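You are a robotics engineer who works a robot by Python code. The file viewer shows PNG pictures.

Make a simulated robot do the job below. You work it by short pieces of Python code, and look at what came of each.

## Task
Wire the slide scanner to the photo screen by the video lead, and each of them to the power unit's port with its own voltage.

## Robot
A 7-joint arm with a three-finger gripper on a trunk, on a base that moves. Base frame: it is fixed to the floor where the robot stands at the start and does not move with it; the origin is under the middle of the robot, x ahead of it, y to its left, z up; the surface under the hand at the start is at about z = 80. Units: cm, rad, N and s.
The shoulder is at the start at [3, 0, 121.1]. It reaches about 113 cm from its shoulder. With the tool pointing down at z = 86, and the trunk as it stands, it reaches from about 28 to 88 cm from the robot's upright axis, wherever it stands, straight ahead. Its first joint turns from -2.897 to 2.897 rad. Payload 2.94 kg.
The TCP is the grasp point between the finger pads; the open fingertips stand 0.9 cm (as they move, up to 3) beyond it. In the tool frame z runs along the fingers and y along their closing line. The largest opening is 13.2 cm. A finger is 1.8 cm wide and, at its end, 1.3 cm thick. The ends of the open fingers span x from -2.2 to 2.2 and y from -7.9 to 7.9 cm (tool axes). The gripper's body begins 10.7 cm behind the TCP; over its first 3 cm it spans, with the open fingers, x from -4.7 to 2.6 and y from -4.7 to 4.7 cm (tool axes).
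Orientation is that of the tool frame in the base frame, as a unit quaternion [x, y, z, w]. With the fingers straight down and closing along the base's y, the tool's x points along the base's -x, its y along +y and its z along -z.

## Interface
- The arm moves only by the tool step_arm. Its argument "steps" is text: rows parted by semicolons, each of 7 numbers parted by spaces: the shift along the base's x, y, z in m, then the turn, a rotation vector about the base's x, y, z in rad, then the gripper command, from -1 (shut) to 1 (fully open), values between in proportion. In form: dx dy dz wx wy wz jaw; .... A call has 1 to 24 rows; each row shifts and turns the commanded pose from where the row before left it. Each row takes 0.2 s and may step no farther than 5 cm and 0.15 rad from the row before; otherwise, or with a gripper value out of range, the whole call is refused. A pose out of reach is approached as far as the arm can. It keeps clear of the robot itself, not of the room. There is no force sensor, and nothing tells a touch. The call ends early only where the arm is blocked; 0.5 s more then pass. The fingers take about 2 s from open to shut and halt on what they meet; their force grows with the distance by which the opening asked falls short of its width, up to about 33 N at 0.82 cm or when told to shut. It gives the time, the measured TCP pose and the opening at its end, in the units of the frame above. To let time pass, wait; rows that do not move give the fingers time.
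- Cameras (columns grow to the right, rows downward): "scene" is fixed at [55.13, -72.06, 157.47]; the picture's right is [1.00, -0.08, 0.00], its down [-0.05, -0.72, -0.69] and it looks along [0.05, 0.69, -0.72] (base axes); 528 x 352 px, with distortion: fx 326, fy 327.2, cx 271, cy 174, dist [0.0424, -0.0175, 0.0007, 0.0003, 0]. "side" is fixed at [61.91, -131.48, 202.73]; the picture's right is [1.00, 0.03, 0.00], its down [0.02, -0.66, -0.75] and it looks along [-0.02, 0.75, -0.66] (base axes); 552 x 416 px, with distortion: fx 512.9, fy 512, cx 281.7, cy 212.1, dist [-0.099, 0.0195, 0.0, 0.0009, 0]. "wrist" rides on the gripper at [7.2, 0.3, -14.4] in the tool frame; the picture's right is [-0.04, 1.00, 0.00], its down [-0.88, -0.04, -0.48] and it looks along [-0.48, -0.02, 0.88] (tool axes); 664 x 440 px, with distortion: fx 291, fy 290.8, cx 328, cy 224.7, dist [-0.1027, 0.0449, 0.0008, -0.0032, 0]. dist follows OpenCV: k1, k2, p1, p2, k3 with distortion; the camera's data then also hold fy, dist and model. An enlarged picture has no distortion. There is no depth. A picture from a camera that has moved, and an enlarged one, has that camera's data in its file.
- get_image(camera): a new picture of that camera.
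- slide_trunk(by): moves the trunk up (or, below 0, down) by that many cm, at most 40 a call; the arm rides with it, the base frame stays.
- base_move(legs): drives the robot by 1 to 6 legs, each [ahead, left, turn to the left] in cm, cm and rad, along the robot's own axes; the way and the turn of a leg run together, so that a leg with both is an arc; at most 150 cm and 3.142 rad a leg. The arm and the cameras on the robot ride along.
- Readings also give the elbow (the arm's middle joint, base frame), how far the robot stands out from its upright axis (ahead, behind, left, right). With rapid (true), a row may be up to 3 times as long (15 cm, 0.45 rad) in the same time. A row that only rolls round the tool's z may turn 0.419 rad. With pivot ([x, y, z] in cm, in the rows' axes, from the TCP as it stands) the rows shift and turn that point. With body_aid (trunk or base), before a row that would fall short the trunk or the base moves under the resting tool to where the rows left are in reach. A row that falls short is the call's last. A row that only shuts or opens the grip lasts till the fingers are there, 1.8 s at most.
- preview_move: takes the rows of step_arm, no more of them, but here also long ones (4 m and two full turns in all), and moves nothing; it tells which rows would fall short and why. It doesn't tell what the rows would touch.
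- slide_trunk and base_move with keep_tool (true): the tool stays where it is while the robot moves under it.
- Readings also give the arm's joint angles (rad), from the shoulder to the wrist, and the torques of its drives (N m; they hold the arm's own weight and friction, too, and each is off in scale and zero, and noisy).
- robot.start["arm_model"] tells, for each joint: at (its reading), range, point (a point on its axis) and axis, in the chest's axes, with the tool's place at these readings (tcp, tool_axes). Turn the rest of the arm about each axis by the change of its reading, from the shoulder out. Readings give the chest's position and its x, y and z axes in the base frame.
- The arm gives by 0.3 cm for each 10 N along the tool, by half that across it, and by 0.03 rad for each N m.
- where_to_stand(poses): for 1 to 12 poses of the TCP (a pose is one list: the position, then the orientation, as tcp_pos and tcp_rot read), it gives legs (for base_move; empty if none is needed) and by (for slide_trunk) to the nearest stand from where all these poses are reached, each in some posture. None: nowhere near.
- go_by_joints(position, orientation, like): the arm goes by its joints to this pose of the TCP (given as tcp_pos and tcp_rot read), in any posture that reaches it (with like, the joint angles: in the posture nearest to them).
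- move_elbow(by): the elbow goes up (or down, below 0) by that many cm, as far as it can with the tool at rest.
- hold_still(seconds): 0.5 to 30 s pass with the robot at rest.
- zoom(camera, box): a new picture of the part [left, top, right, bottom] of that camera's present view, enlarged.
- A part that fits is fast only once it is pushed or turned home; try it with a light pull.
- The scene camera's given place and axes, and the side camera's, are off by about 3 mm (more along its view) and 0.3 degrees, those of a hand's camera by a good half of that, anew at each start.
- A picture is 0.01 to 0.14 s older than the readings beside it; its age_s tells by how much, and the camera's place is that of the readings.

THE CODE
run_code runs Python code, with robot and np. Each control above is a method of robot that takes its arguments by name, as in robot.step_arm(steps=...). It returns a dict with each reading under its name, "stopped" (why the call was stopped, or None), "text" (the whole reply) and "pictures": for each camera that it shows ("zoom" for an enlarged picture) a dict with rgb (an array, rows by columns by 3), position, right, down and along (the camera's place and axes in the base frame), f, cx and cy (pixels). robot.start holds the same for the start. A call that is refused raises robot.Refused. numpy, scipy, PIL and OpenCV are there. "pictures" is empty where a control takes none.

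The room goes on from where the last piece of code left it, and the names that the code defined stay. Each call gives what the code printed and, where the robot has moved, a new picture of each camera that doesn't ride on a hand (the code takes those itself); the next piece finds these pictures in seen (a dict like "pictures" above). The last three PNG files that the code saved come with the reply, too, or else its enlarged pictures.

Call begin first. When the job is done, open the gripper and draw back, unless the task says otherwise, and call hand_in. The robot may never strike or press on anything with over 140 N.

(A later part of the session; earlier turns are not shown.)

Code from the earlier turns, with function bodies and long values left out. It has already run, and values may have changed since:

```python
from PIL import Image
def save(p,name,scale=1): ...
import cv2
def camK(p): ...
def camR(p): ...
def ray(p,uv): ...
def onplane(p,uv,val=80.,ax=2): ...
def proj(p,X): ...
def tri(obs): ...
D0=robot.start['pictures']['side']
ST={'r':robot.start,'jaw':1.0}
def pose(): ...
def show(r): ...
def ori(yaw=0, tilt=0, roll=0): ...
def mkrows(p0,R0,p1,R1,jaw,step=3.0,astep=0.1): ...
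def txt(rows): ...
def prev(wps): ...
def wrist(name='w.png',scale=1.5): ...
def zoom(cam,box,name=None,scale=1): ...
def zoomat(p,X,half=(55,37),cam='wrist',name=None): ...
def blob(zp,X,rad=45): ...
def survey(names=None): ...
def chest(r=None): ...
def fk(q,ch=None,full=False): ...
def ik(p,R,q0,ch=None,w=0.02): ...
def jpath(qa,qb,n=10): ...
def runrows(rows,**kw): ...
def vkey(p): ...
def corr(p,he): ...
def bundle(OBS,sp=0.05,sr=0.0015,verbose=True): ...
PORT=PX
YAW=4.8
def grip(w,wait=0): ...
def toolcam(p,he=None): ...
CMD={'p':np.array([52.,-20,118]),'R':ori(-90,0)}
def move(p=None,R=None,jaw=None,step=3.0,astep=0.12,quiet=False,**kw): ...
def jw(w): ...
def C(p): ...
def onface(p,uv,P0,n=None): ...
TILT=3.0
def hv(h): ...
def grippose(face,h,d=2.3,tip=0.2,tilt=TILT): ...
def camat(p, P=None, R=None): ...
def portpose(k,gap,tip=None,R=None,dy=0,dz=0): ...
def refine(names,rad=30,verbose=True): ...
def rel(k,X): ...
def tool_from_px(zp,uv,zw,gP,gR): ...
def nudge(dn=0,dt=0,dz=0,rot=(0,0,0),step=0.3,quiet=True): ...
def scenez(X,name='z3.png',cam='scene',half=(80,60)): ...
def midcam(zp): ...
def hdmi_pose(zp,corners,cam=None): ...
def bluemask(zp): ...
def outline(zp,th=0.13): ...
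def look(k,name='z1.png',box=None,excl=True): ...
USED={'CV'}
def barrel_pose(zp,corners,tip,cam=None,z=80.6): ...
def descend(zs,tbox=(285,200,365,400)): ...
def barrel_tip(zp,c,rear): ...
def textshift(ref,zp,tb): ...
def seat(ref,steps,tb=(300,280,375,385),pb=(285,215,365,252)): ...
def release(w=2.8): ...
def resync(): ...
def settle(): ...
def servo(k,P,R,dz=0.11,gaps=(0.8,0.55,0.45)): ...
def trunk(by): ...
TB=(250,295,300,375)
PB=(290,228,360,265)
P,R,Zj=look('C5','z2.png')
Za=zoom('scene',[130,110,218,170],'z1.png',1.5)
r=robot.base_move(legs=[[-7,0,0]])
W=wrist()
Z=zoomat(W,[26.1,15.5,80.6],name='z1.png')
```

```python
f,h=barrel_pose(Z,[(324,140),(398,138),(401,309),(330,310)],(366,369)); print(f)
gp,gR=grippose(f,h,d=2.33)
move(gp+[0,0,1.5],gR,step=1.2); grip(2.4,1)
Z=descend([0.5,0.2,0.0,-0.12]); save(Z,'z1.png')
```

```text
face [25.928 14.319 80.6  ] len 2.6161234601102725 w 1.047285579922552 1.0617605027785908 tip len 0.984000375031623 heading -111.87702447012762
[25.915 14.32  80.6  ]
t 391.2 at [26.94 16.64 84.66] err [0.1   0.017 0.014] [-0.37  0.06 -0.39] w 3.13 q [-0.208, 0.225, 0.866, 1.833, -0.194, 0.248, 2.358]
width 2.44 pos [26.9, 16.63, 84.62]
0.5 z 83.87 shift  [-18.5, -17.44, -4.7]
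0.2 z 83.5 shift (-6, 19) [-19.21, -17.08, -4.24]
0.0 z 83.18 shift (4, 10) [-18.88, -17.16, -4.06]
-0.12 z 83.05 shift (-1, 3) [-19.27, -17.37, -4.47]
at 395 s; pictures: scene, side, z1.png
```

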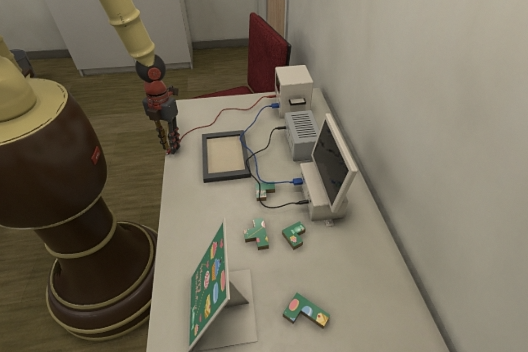

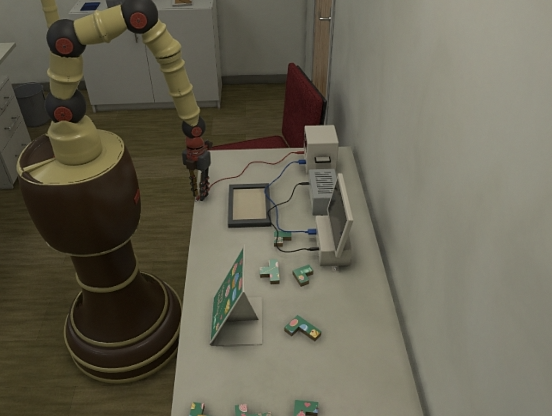

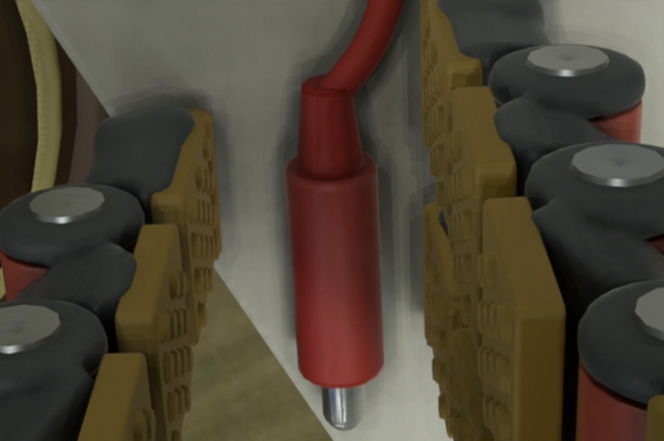

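```python
gp=gp+0.1*hv(h+90)
move(gp+[0,0,-0.14],gR,step=0.3,quiet=True)
grip(0,2)
Zk=zoom('wrist',[270,175,390,255],'z1.png'); GP=(pose(),CMD['p'].copy(),CMD['R'])
gP=np.array([GP[1][0],GP[1][1],83.03]); gRR=GP[2]
move(CMD['p']+[0.7,0.7,4],step=1,quiet=True)
move([33,17,97],ori(-100,TILT),step=1.5,quiet=True)
move([43,13,101],ori(-65,TILT),step=1.5,quiet=True)
move([53,13,99],ori(-25,TILT),step=1.5,quiet=True)
move([59.5,14.7,93],ori(YAW,TILT),step=1.5)
W=wrist(); Zk3=zoom('wrist',[270,175,390,255],'z3.png')
```

```text
width 1.07 pos [26.9, 16.6, 83.14]
t 405.7 at [59.75 14.72 93.09] err [0.25 0.02 0.09] [ 0.   -0.1  -0.44] w 1.07 q [-0.068, 0.695, 0.445, 1.18, 0.0, 0.763, -0.007]
at 406 s; pictures: scene, side, z1.png, w.png, z3.png
```

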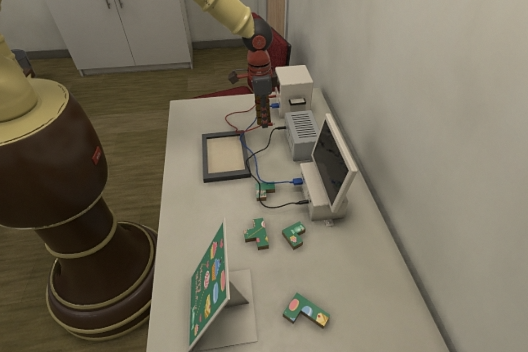

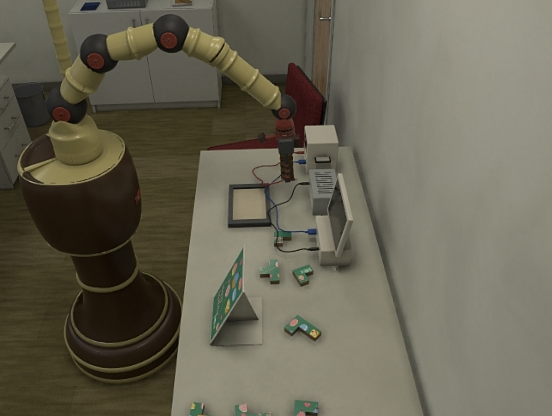

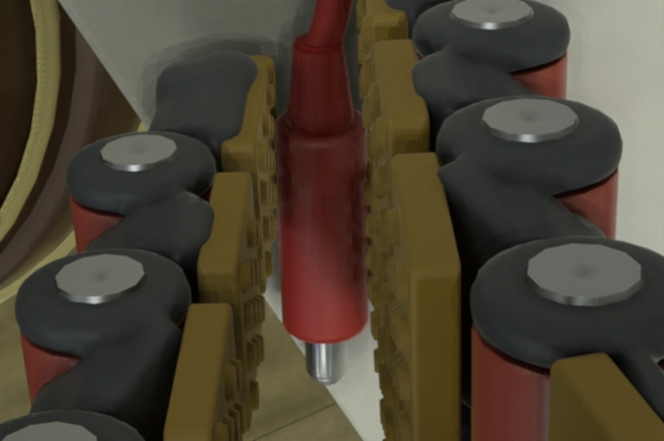

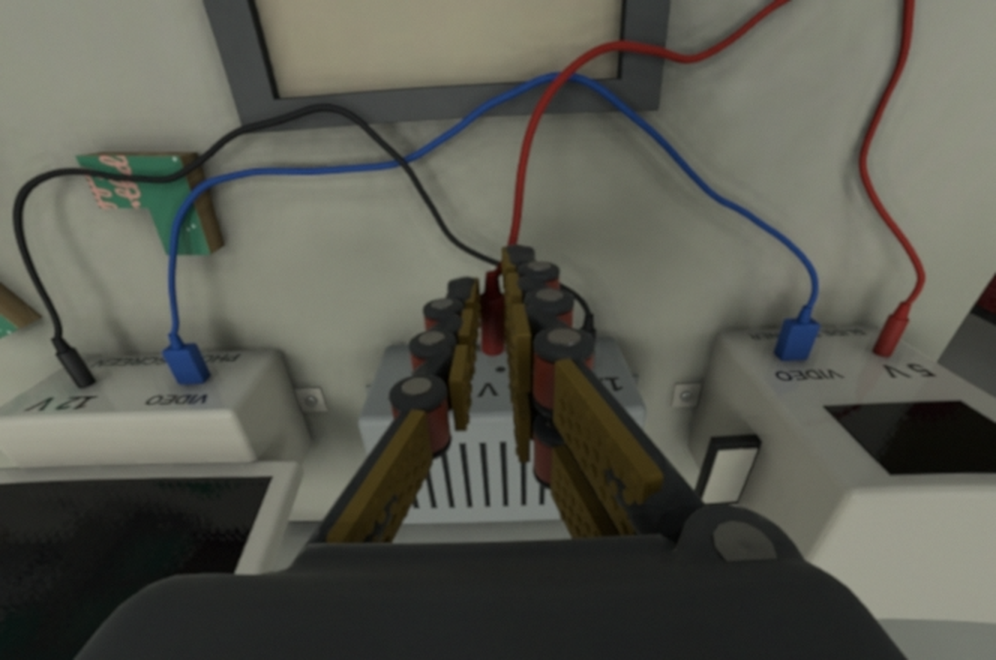

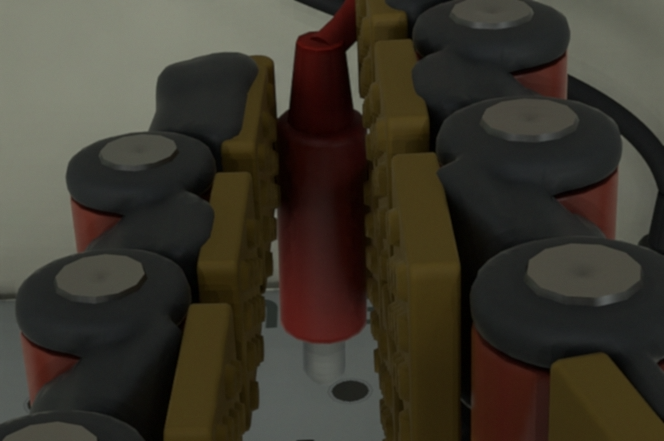

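```python
TIP,yw=barrel_tip(Zk3,(324.5,362.5),(321,130))
Rin=ori(YAW-yw,TILT)
p,R=portpose('P5',1.6,R=Rin,dz=0.35); move(p+[0,0,3],R,step=1,quiet=True); move(p,R,step=0.6,quiet=True)
p,R=portpose('P5',1.2,R=Rin,dz=0.3); move(p,R,step=0.3)
settle()
P,R,Zj=look('P5',excl=False)
P,R=servo('P5',P,R,dz=0.14,gaps=(0.8,0.55))
zp=scenez(PORT['P5'])
```

```text
TIP [-3.404 -0.182  2.612] yaw in hand -1.7290796152514665
t 409.3 at [63.44 15.23 86.52] err [-0.03  0.11 -0.04] [-0.03 -0.33 -0.22] w 1.07 q [-0.072, 0.89, 0.408, 1.018, 0.005, 0.761, -0.042]
ports ['P9', 'P5'] res [ 0.  -0.1  0.   0.1] pose-cmd [-0.053  0.128 -0.059] [ 0.072  0.021 -0.039] sd [0.035 0.027 0.047] [0.234 0.282 0.194]
   tip rel port [-1.243  0.132  0.24 ] q6 torque -0.12 w 1.07
ports ['P9', 'P5'] res [-0.  -0.   0.   0.1] pose-cmd [-0.054  0.023 -0.075] [ 0.036 -0.02  -0.046] sd [0.033 0.026 0.046] [0.235 0.282 0.191]
   tip rel port [-0.808 -0.053  0.146] q6 torque -0.13 w 1.07
ports ['P9', 'P5'] res [ 0.  -0.1 -0.   0.1] pose-cmd [ 0.008 -0.017  0.028] [ 0.056 -0.002 -0.073] sd [0.033 0.025 0.045] [0.238 0.282 0.19 ]
   tip rel port [-0.492 -0.067  0.243] q6 torque -0.13 w 1.07
at 414 s; pictures: scene, side, z1.png, z3.png
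```

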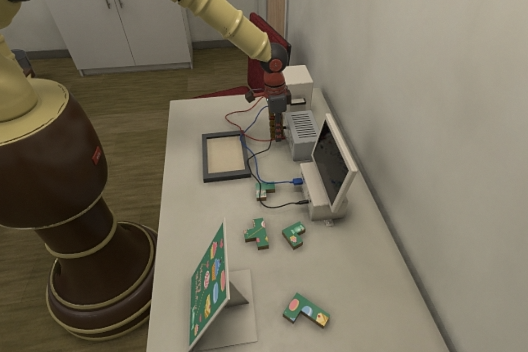

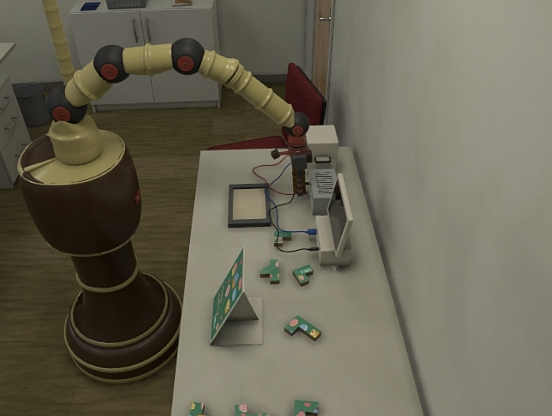

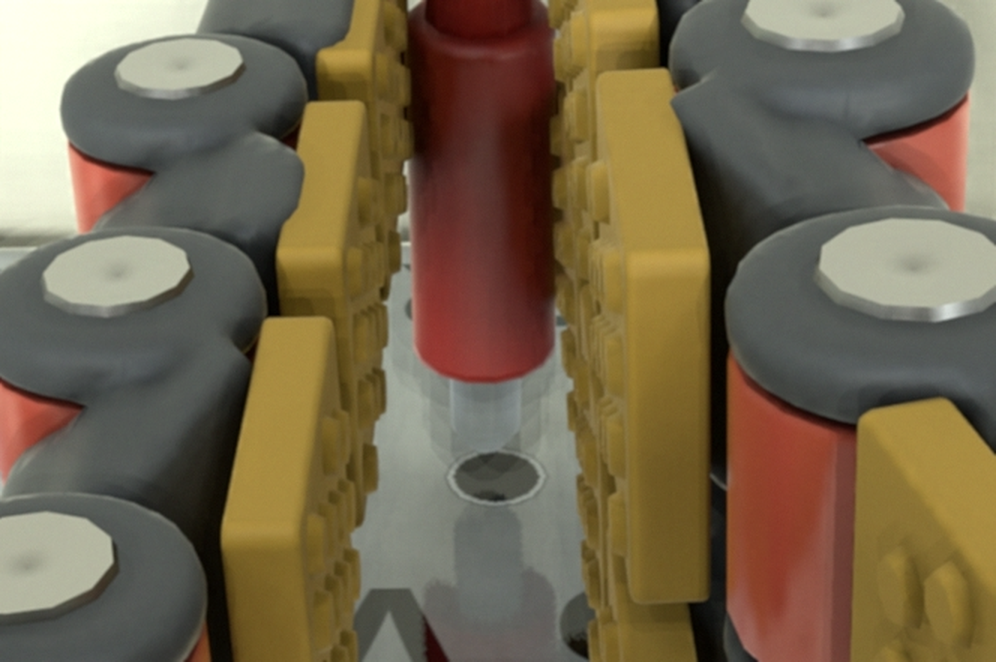

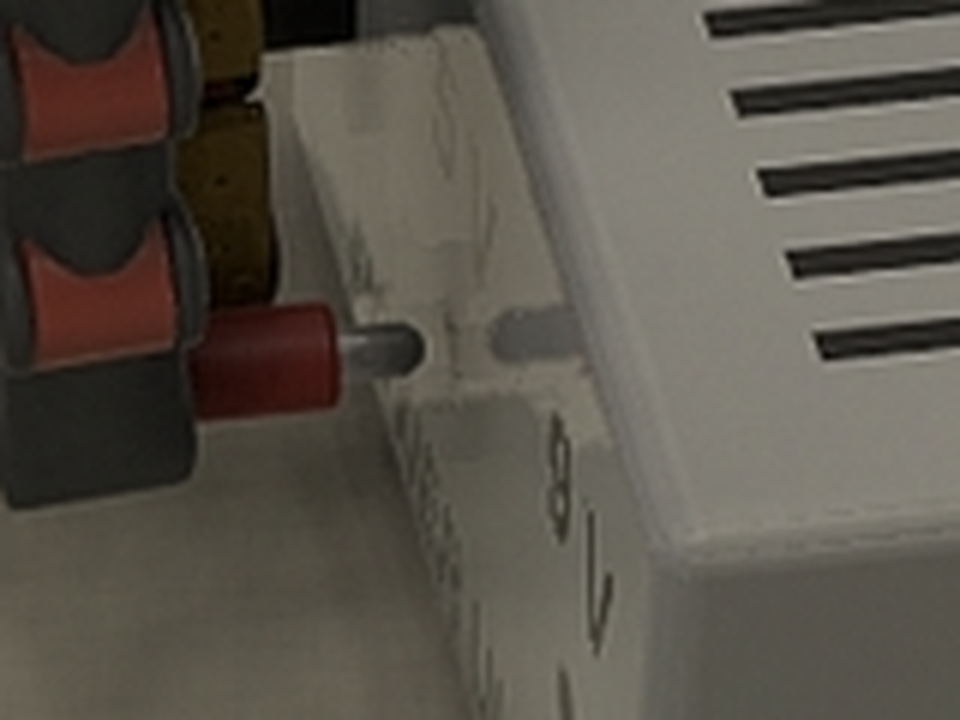

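```python
nudge(0.5,0.03,-0.02,step=0.06); settle()
P,R,Zj=look('P5','z1.png')
zp=scenez(PORT['P5'])
```

```text
ports ['P9'] res [-0.  0.] pose-cmd [-0.02   0.021 -0.021] [-0.012 -0.014  0.011] sd [0.092 0.044 0.121] [0.283 0.284 0.281]
   tip rel port [-0.016  0.006  0.174] q6 torque -0.89 w 1.07
at 417 s; pictures: scene, side, z1.png, z3.png
```

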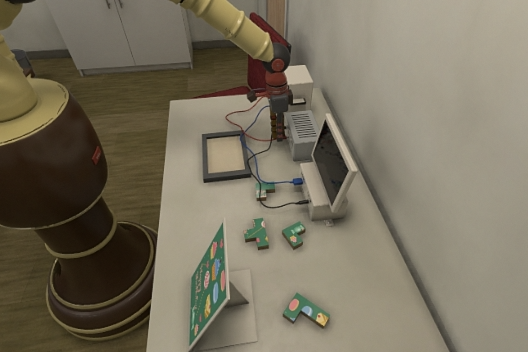

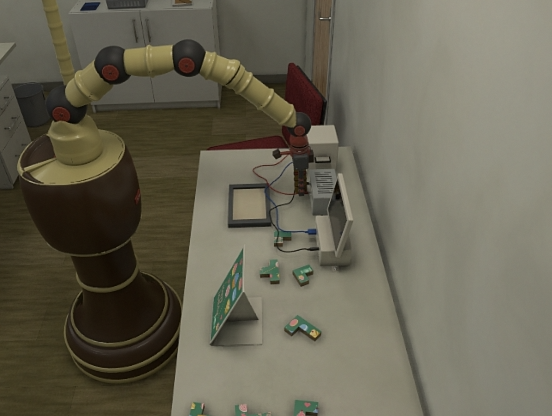

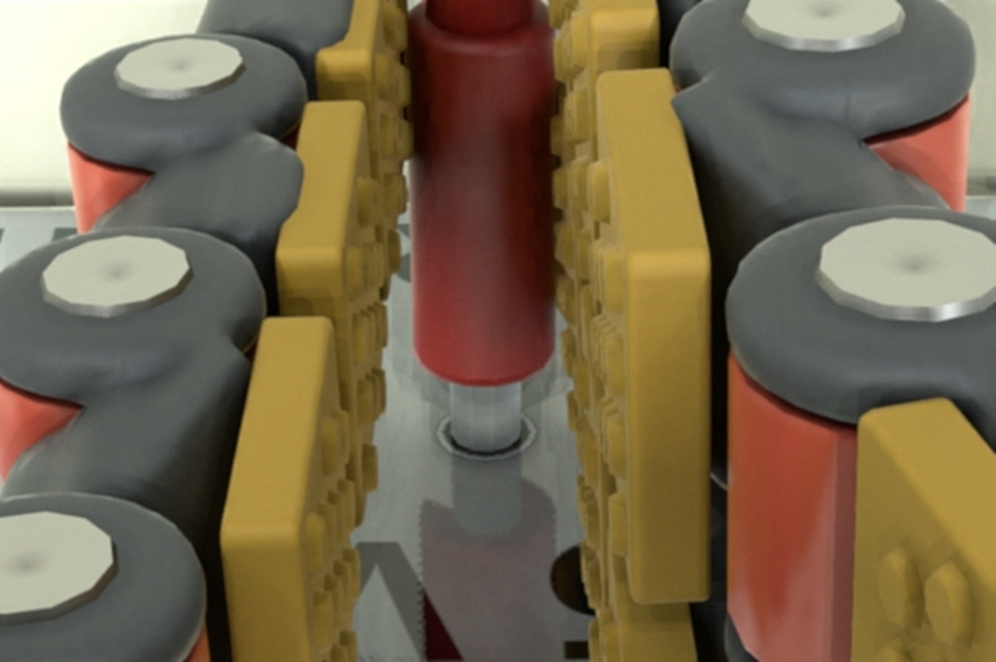

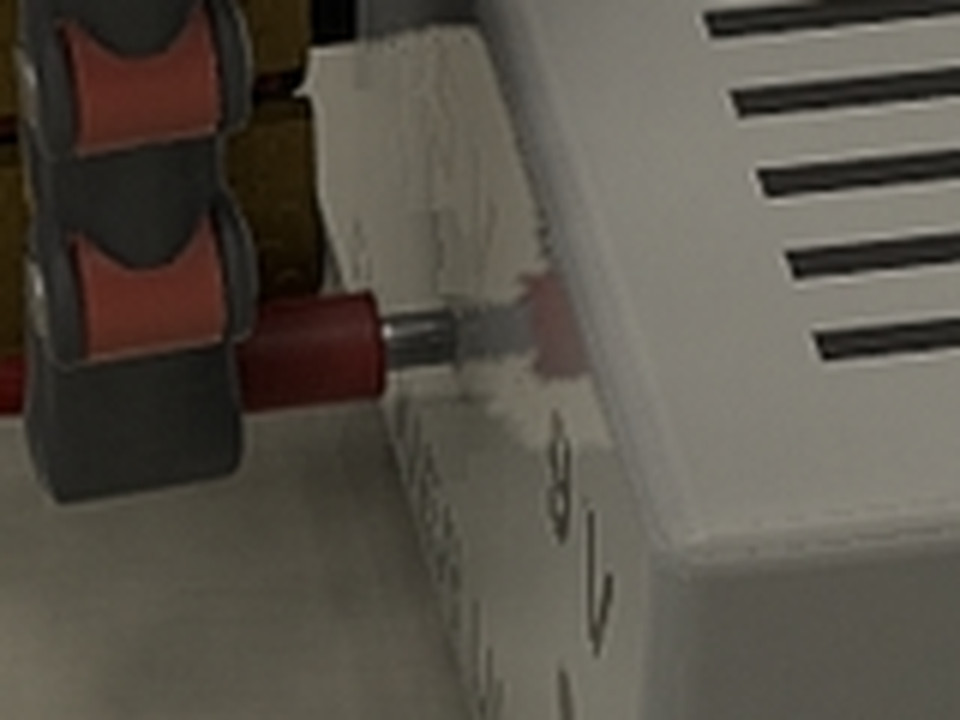

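```python
nudge(0.55,0,0.02,step=0.08)
P,R,Zj=look('P5',None)
nudge(0.55,0,0,step=0.08)
P,R,Zj=look('P5','z1.png')
zp=seat(Zj,[0.25,0.2],TB,PB)
P,R,Zj=look('P5','z2.png')
zp=scenez(PORT['P5'])
```

```text
ports ['P9'] res [-0. -0.] pose-cmd [-0.25  -0.008 -0.058] [ 0.019  0.034 -0.043] sd [0.095 0.045 0.128] [0.284 0.285 0.283]
   tip rel port [ 0.301 -0.006  0.155] q6 torque -2.99 w 1.07
ports ['P9'] res [ 0. -0.] pose-cmd [-0.318 -0.019 -0.154] [ 0.033  0.04  -0.043] sd [0.095 0.045 0.134] [0.284 0.286 0.283]
   tip rel port [ 0.781 -0.01   0.058] q6 torque -3.7 w 1.07
step 0.25 face shift px (0.25, 0.0) plug shift px (0.0, 0.0) deeper by mm -0.00 q6 torque -5.06
step 0.2 face shift px (0.25, 0.0) plug shift px (0.25, 0.0) deeper by mm -0.00 q6 torque -6.24
ports ['P9'] res [-0.  -0.1] pose-cmd [-0.714 -0.072 -0.226] [ 0.044  0.064 -0.082] sd [0.114 0.051 0.159] [0.285 0.288 0.288]
   tip rel port [ 0.831 -0.032 -0.015] q6 torque -6.24 w 1.07
at 421 s; pictures: scene, side, z1.png, z2.png, z3.png
```

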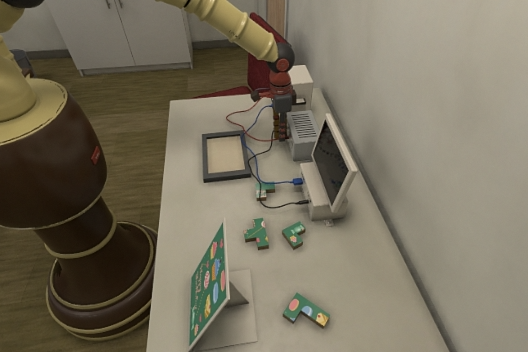

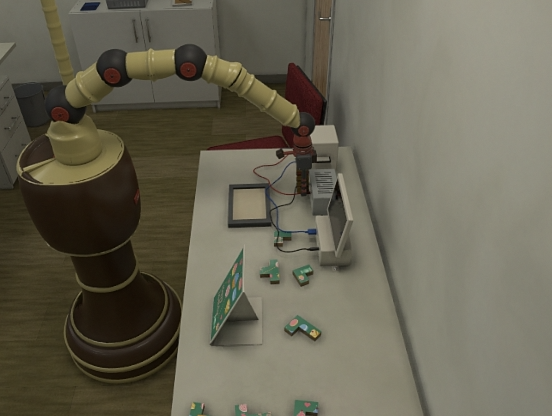

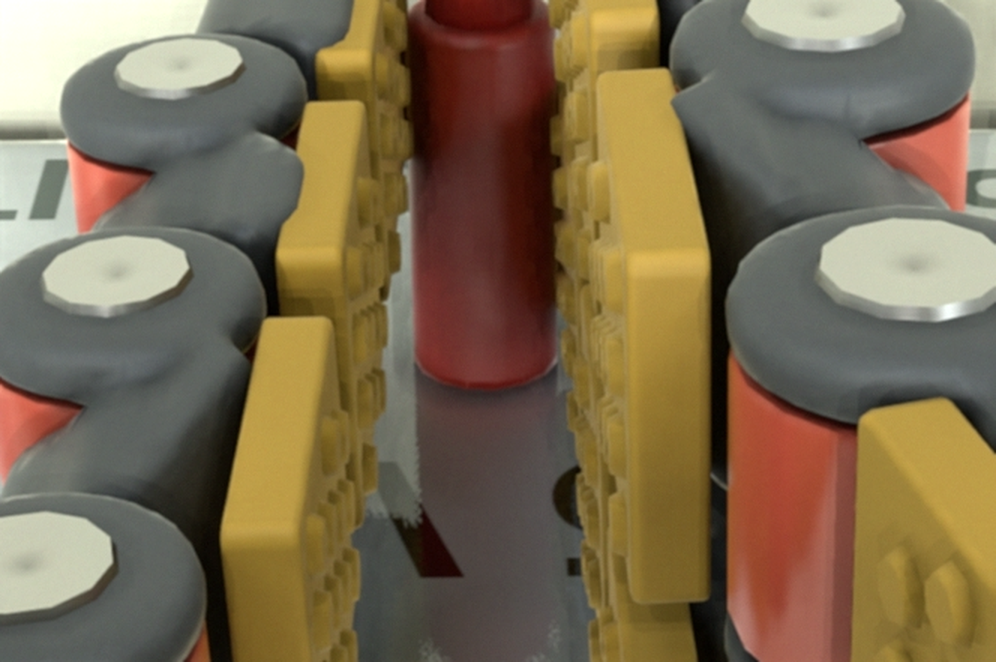

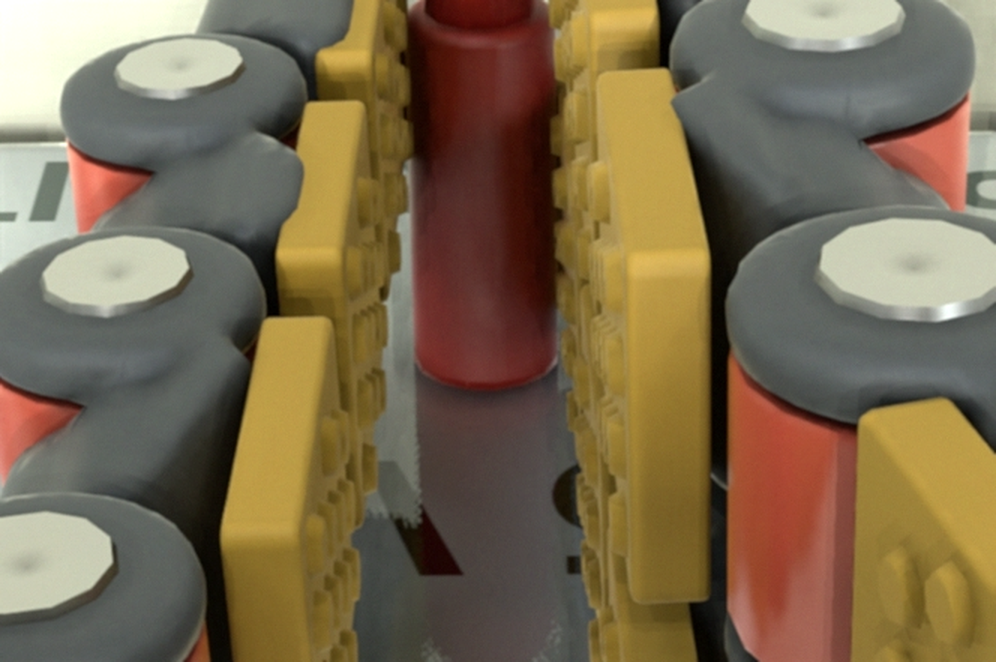

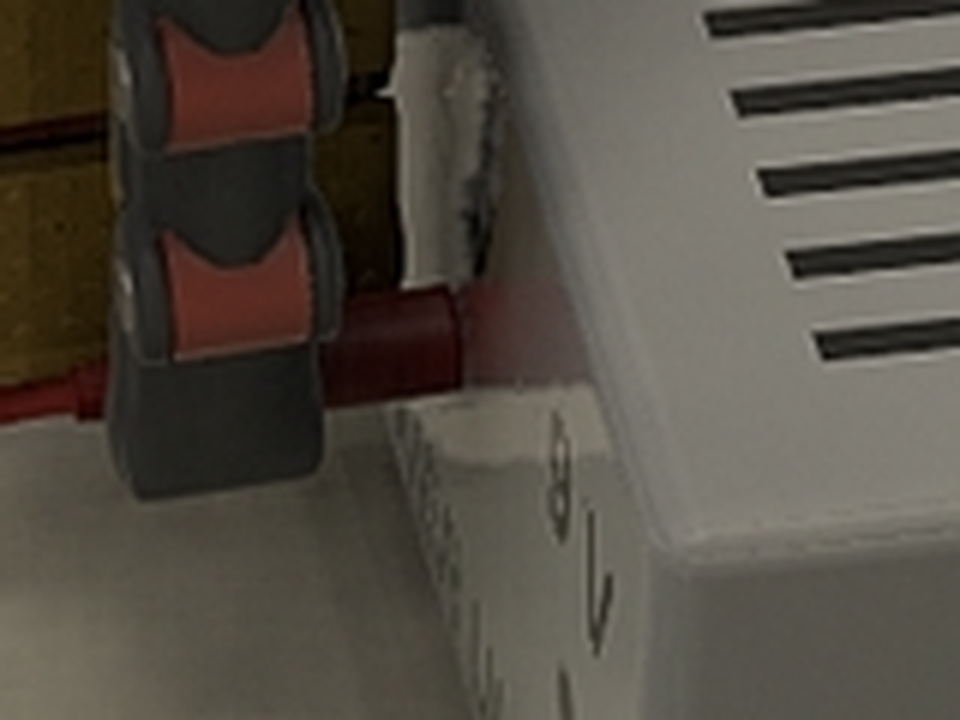

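```python
zp=seat(Zj,[-1.1,0.9,-0.6],TB,PB)
release(2.4); USED.add('P5')
move([58,14,100],ori(YAW,TILT),step=2,quiet=True)
move([52,14,103],ori(YAW,10),step=2,jaw=1.0)
grip(13.2,1)
ST['r']=robot.hold_still(seconds=4)
W=wrist('w.png',1.5)
Zf=zoom('scene',[220,85,340,225],'z1.png',2)
```

```text
step -1.1 face shift px (-1.0, -0.5) plug shift px (-0.75, -2.0) deeper by mm -0.20 q6 torque 1.11
step 0.9 face shift px (-0.5, -5.25) plug shift px (-0.25, -3.25) deeper by mm 0.27 q6 torque -4.96
step -0.6 face shift px (-1.0, -5.0) plug shift px (-0.25, -3.0) deeper by mm 0.27 q6 torque -0.91
width 2.37 pos [65.49, 15.37, 86.38]
t 433.4 at [ 52.1   13.96 102.91] err [ 0.1  -0.04 -0.09] [ 0.07 -0.33 -0.19] w 10.78 q [-0.065, 0.318, 0.529, 1.503, 0.007, 0.609, -0.019]
width 13.19 pos [52.14, 13.99, 102.93]
at 438 s; pictures: scene, side, w.png, z1.png
```

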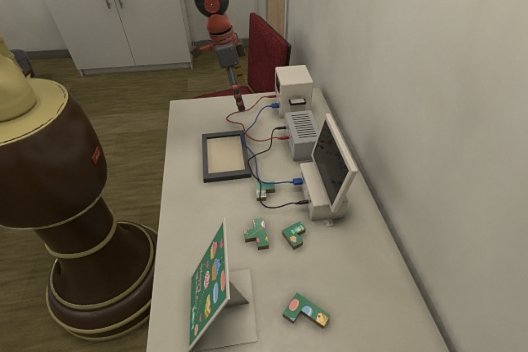

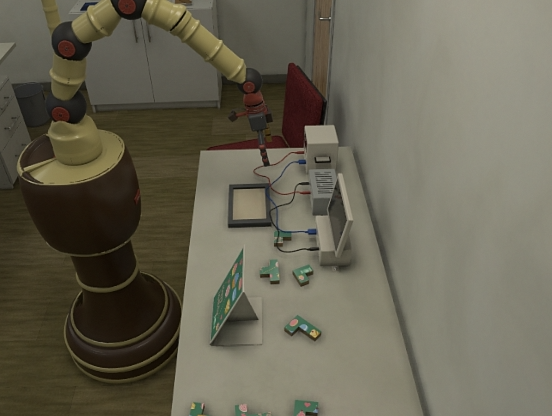

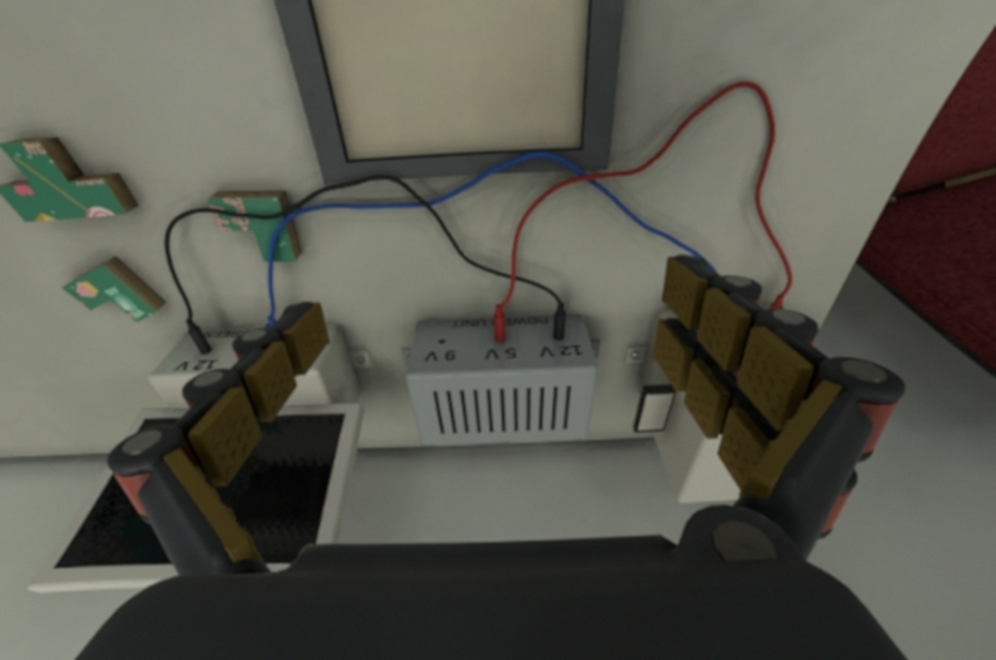

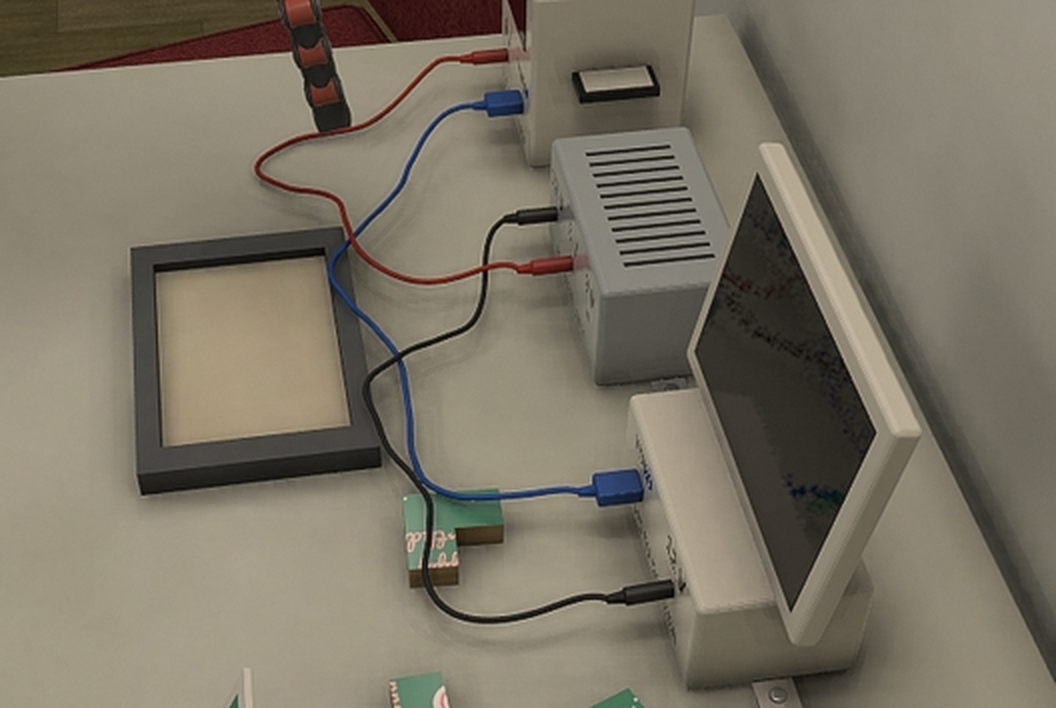

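```python
move([36,12,112],ori(0,0),step=3)
ST['r']=robot.hold_still(seconds=5)
Sc=robot.get_image(camera='scene')['pictures']['scene']; tiles=[]
for k in ['C5','CV','P12','P5','SV','S12']:
    zp=zoomat(Sc,PORT[k],(44,30),'scene'); u,v=[int(a) for a in proj(zp,PORT[k])]
    t=cv2.resize(zp['rgb'][v-40:v+40,u-85:u+35],(480,320),interpolation=cv2.INTER_LANCZOS4); cv2.putText(t,k,(5,25),0,0.8,(255,255,0),2); tiles.append(t)
Image.fromarray(np.vstack([np.hstack(tiles[i:i+2]) for i in (0,2,4)])).save('z1.png')
Dc=robot.get_image(camera='side')['pictures']['side']
d=np.abs(Dc['rgb'].astype(int)-D0['rgb'].astype(int)).max(2)
Image.fromarray(np.hstack([D0['rgb'][110:,160:420],Dc['rgb'][110:,160:420],np.dstack([np.clip(d[110:,160:420]*3,0,255)]*3).astype(np.uint8)])).resize((1404,551),Image.LANCZOS).save('z2.png')
W=wrist()
```

```text
t 439.8 at [ 36.02  12.19 112.01] err [0.02 0.19 0.01] [ 0.46 -0.34  0.  ] w 13.19 q [-0.044, -0.023, 0.506, 1.805, 0.009, 0.845, 0.042]
at 445 s; pictures: scene, side, z1.png, z2.png, w.png
```

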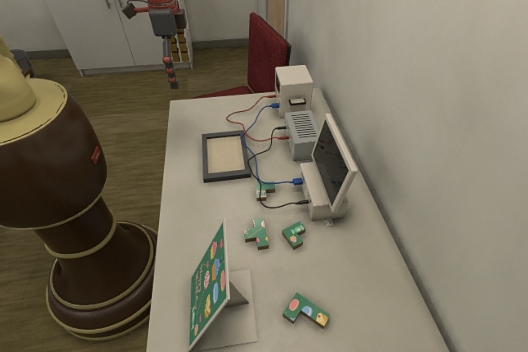

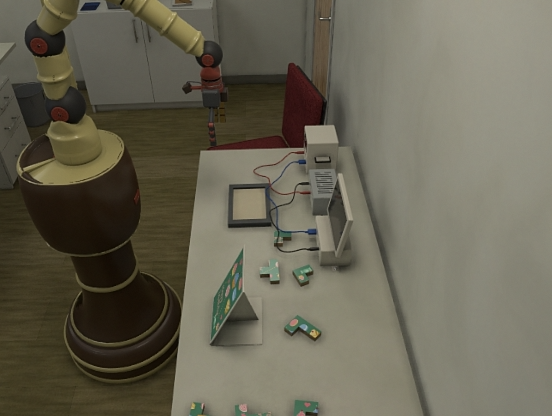

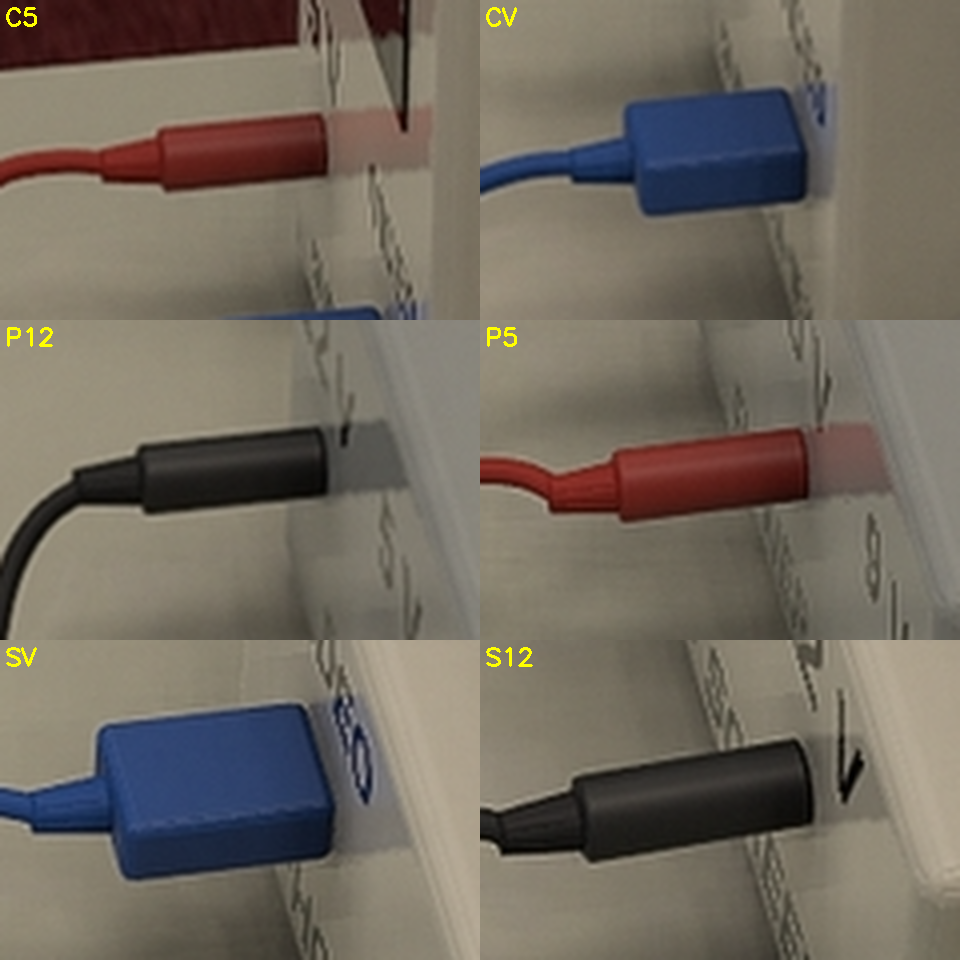

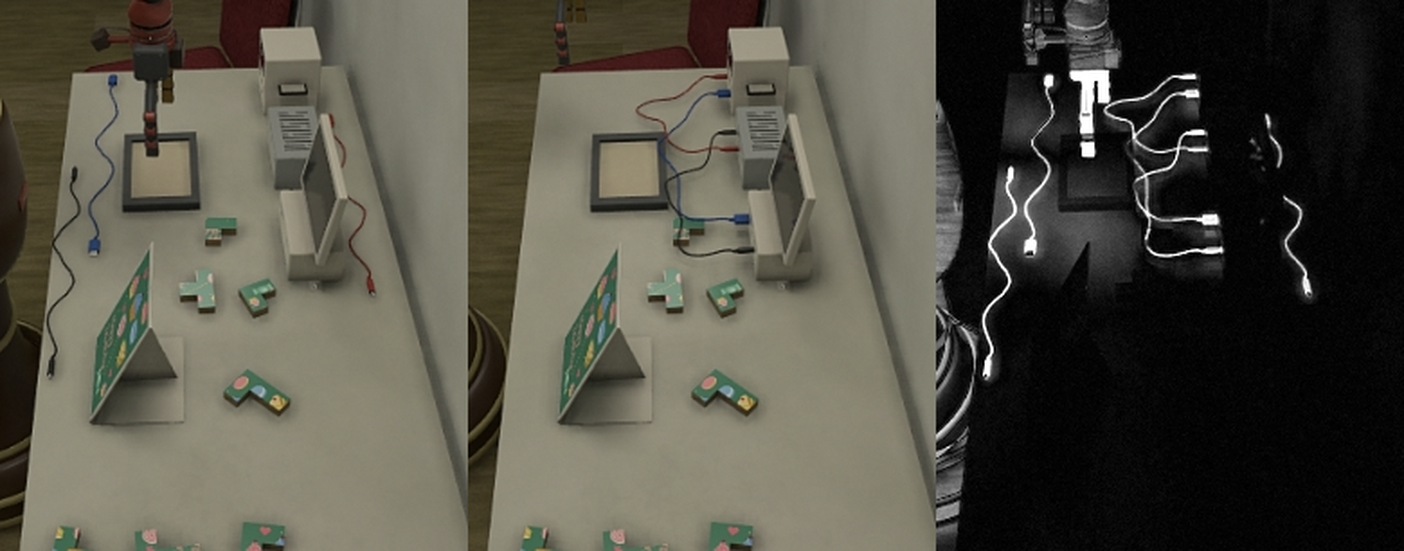

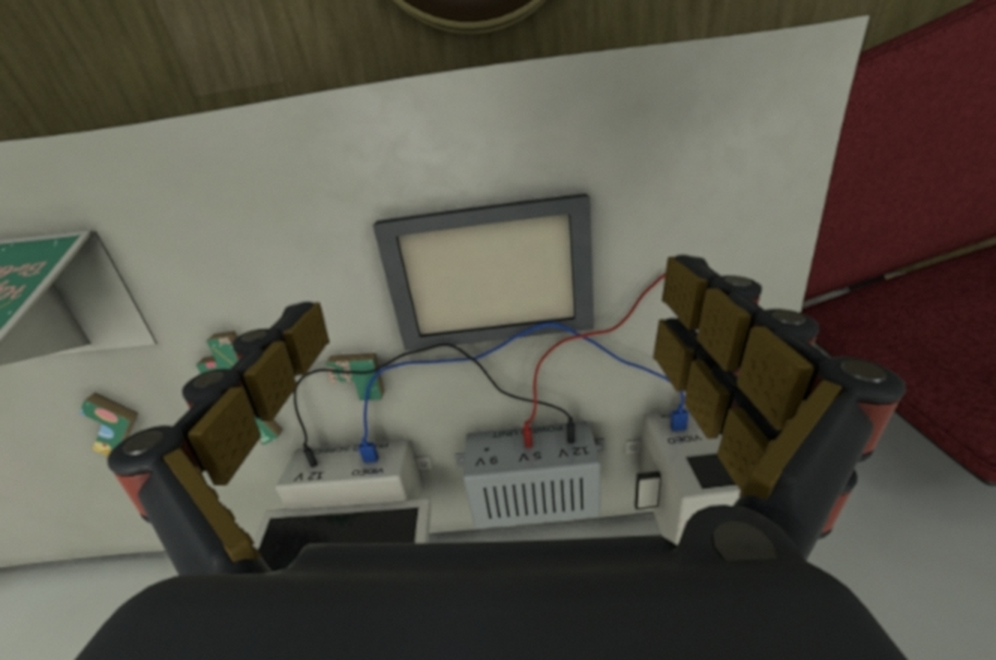

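Request:
hand_in()

```text
Handed in.
```

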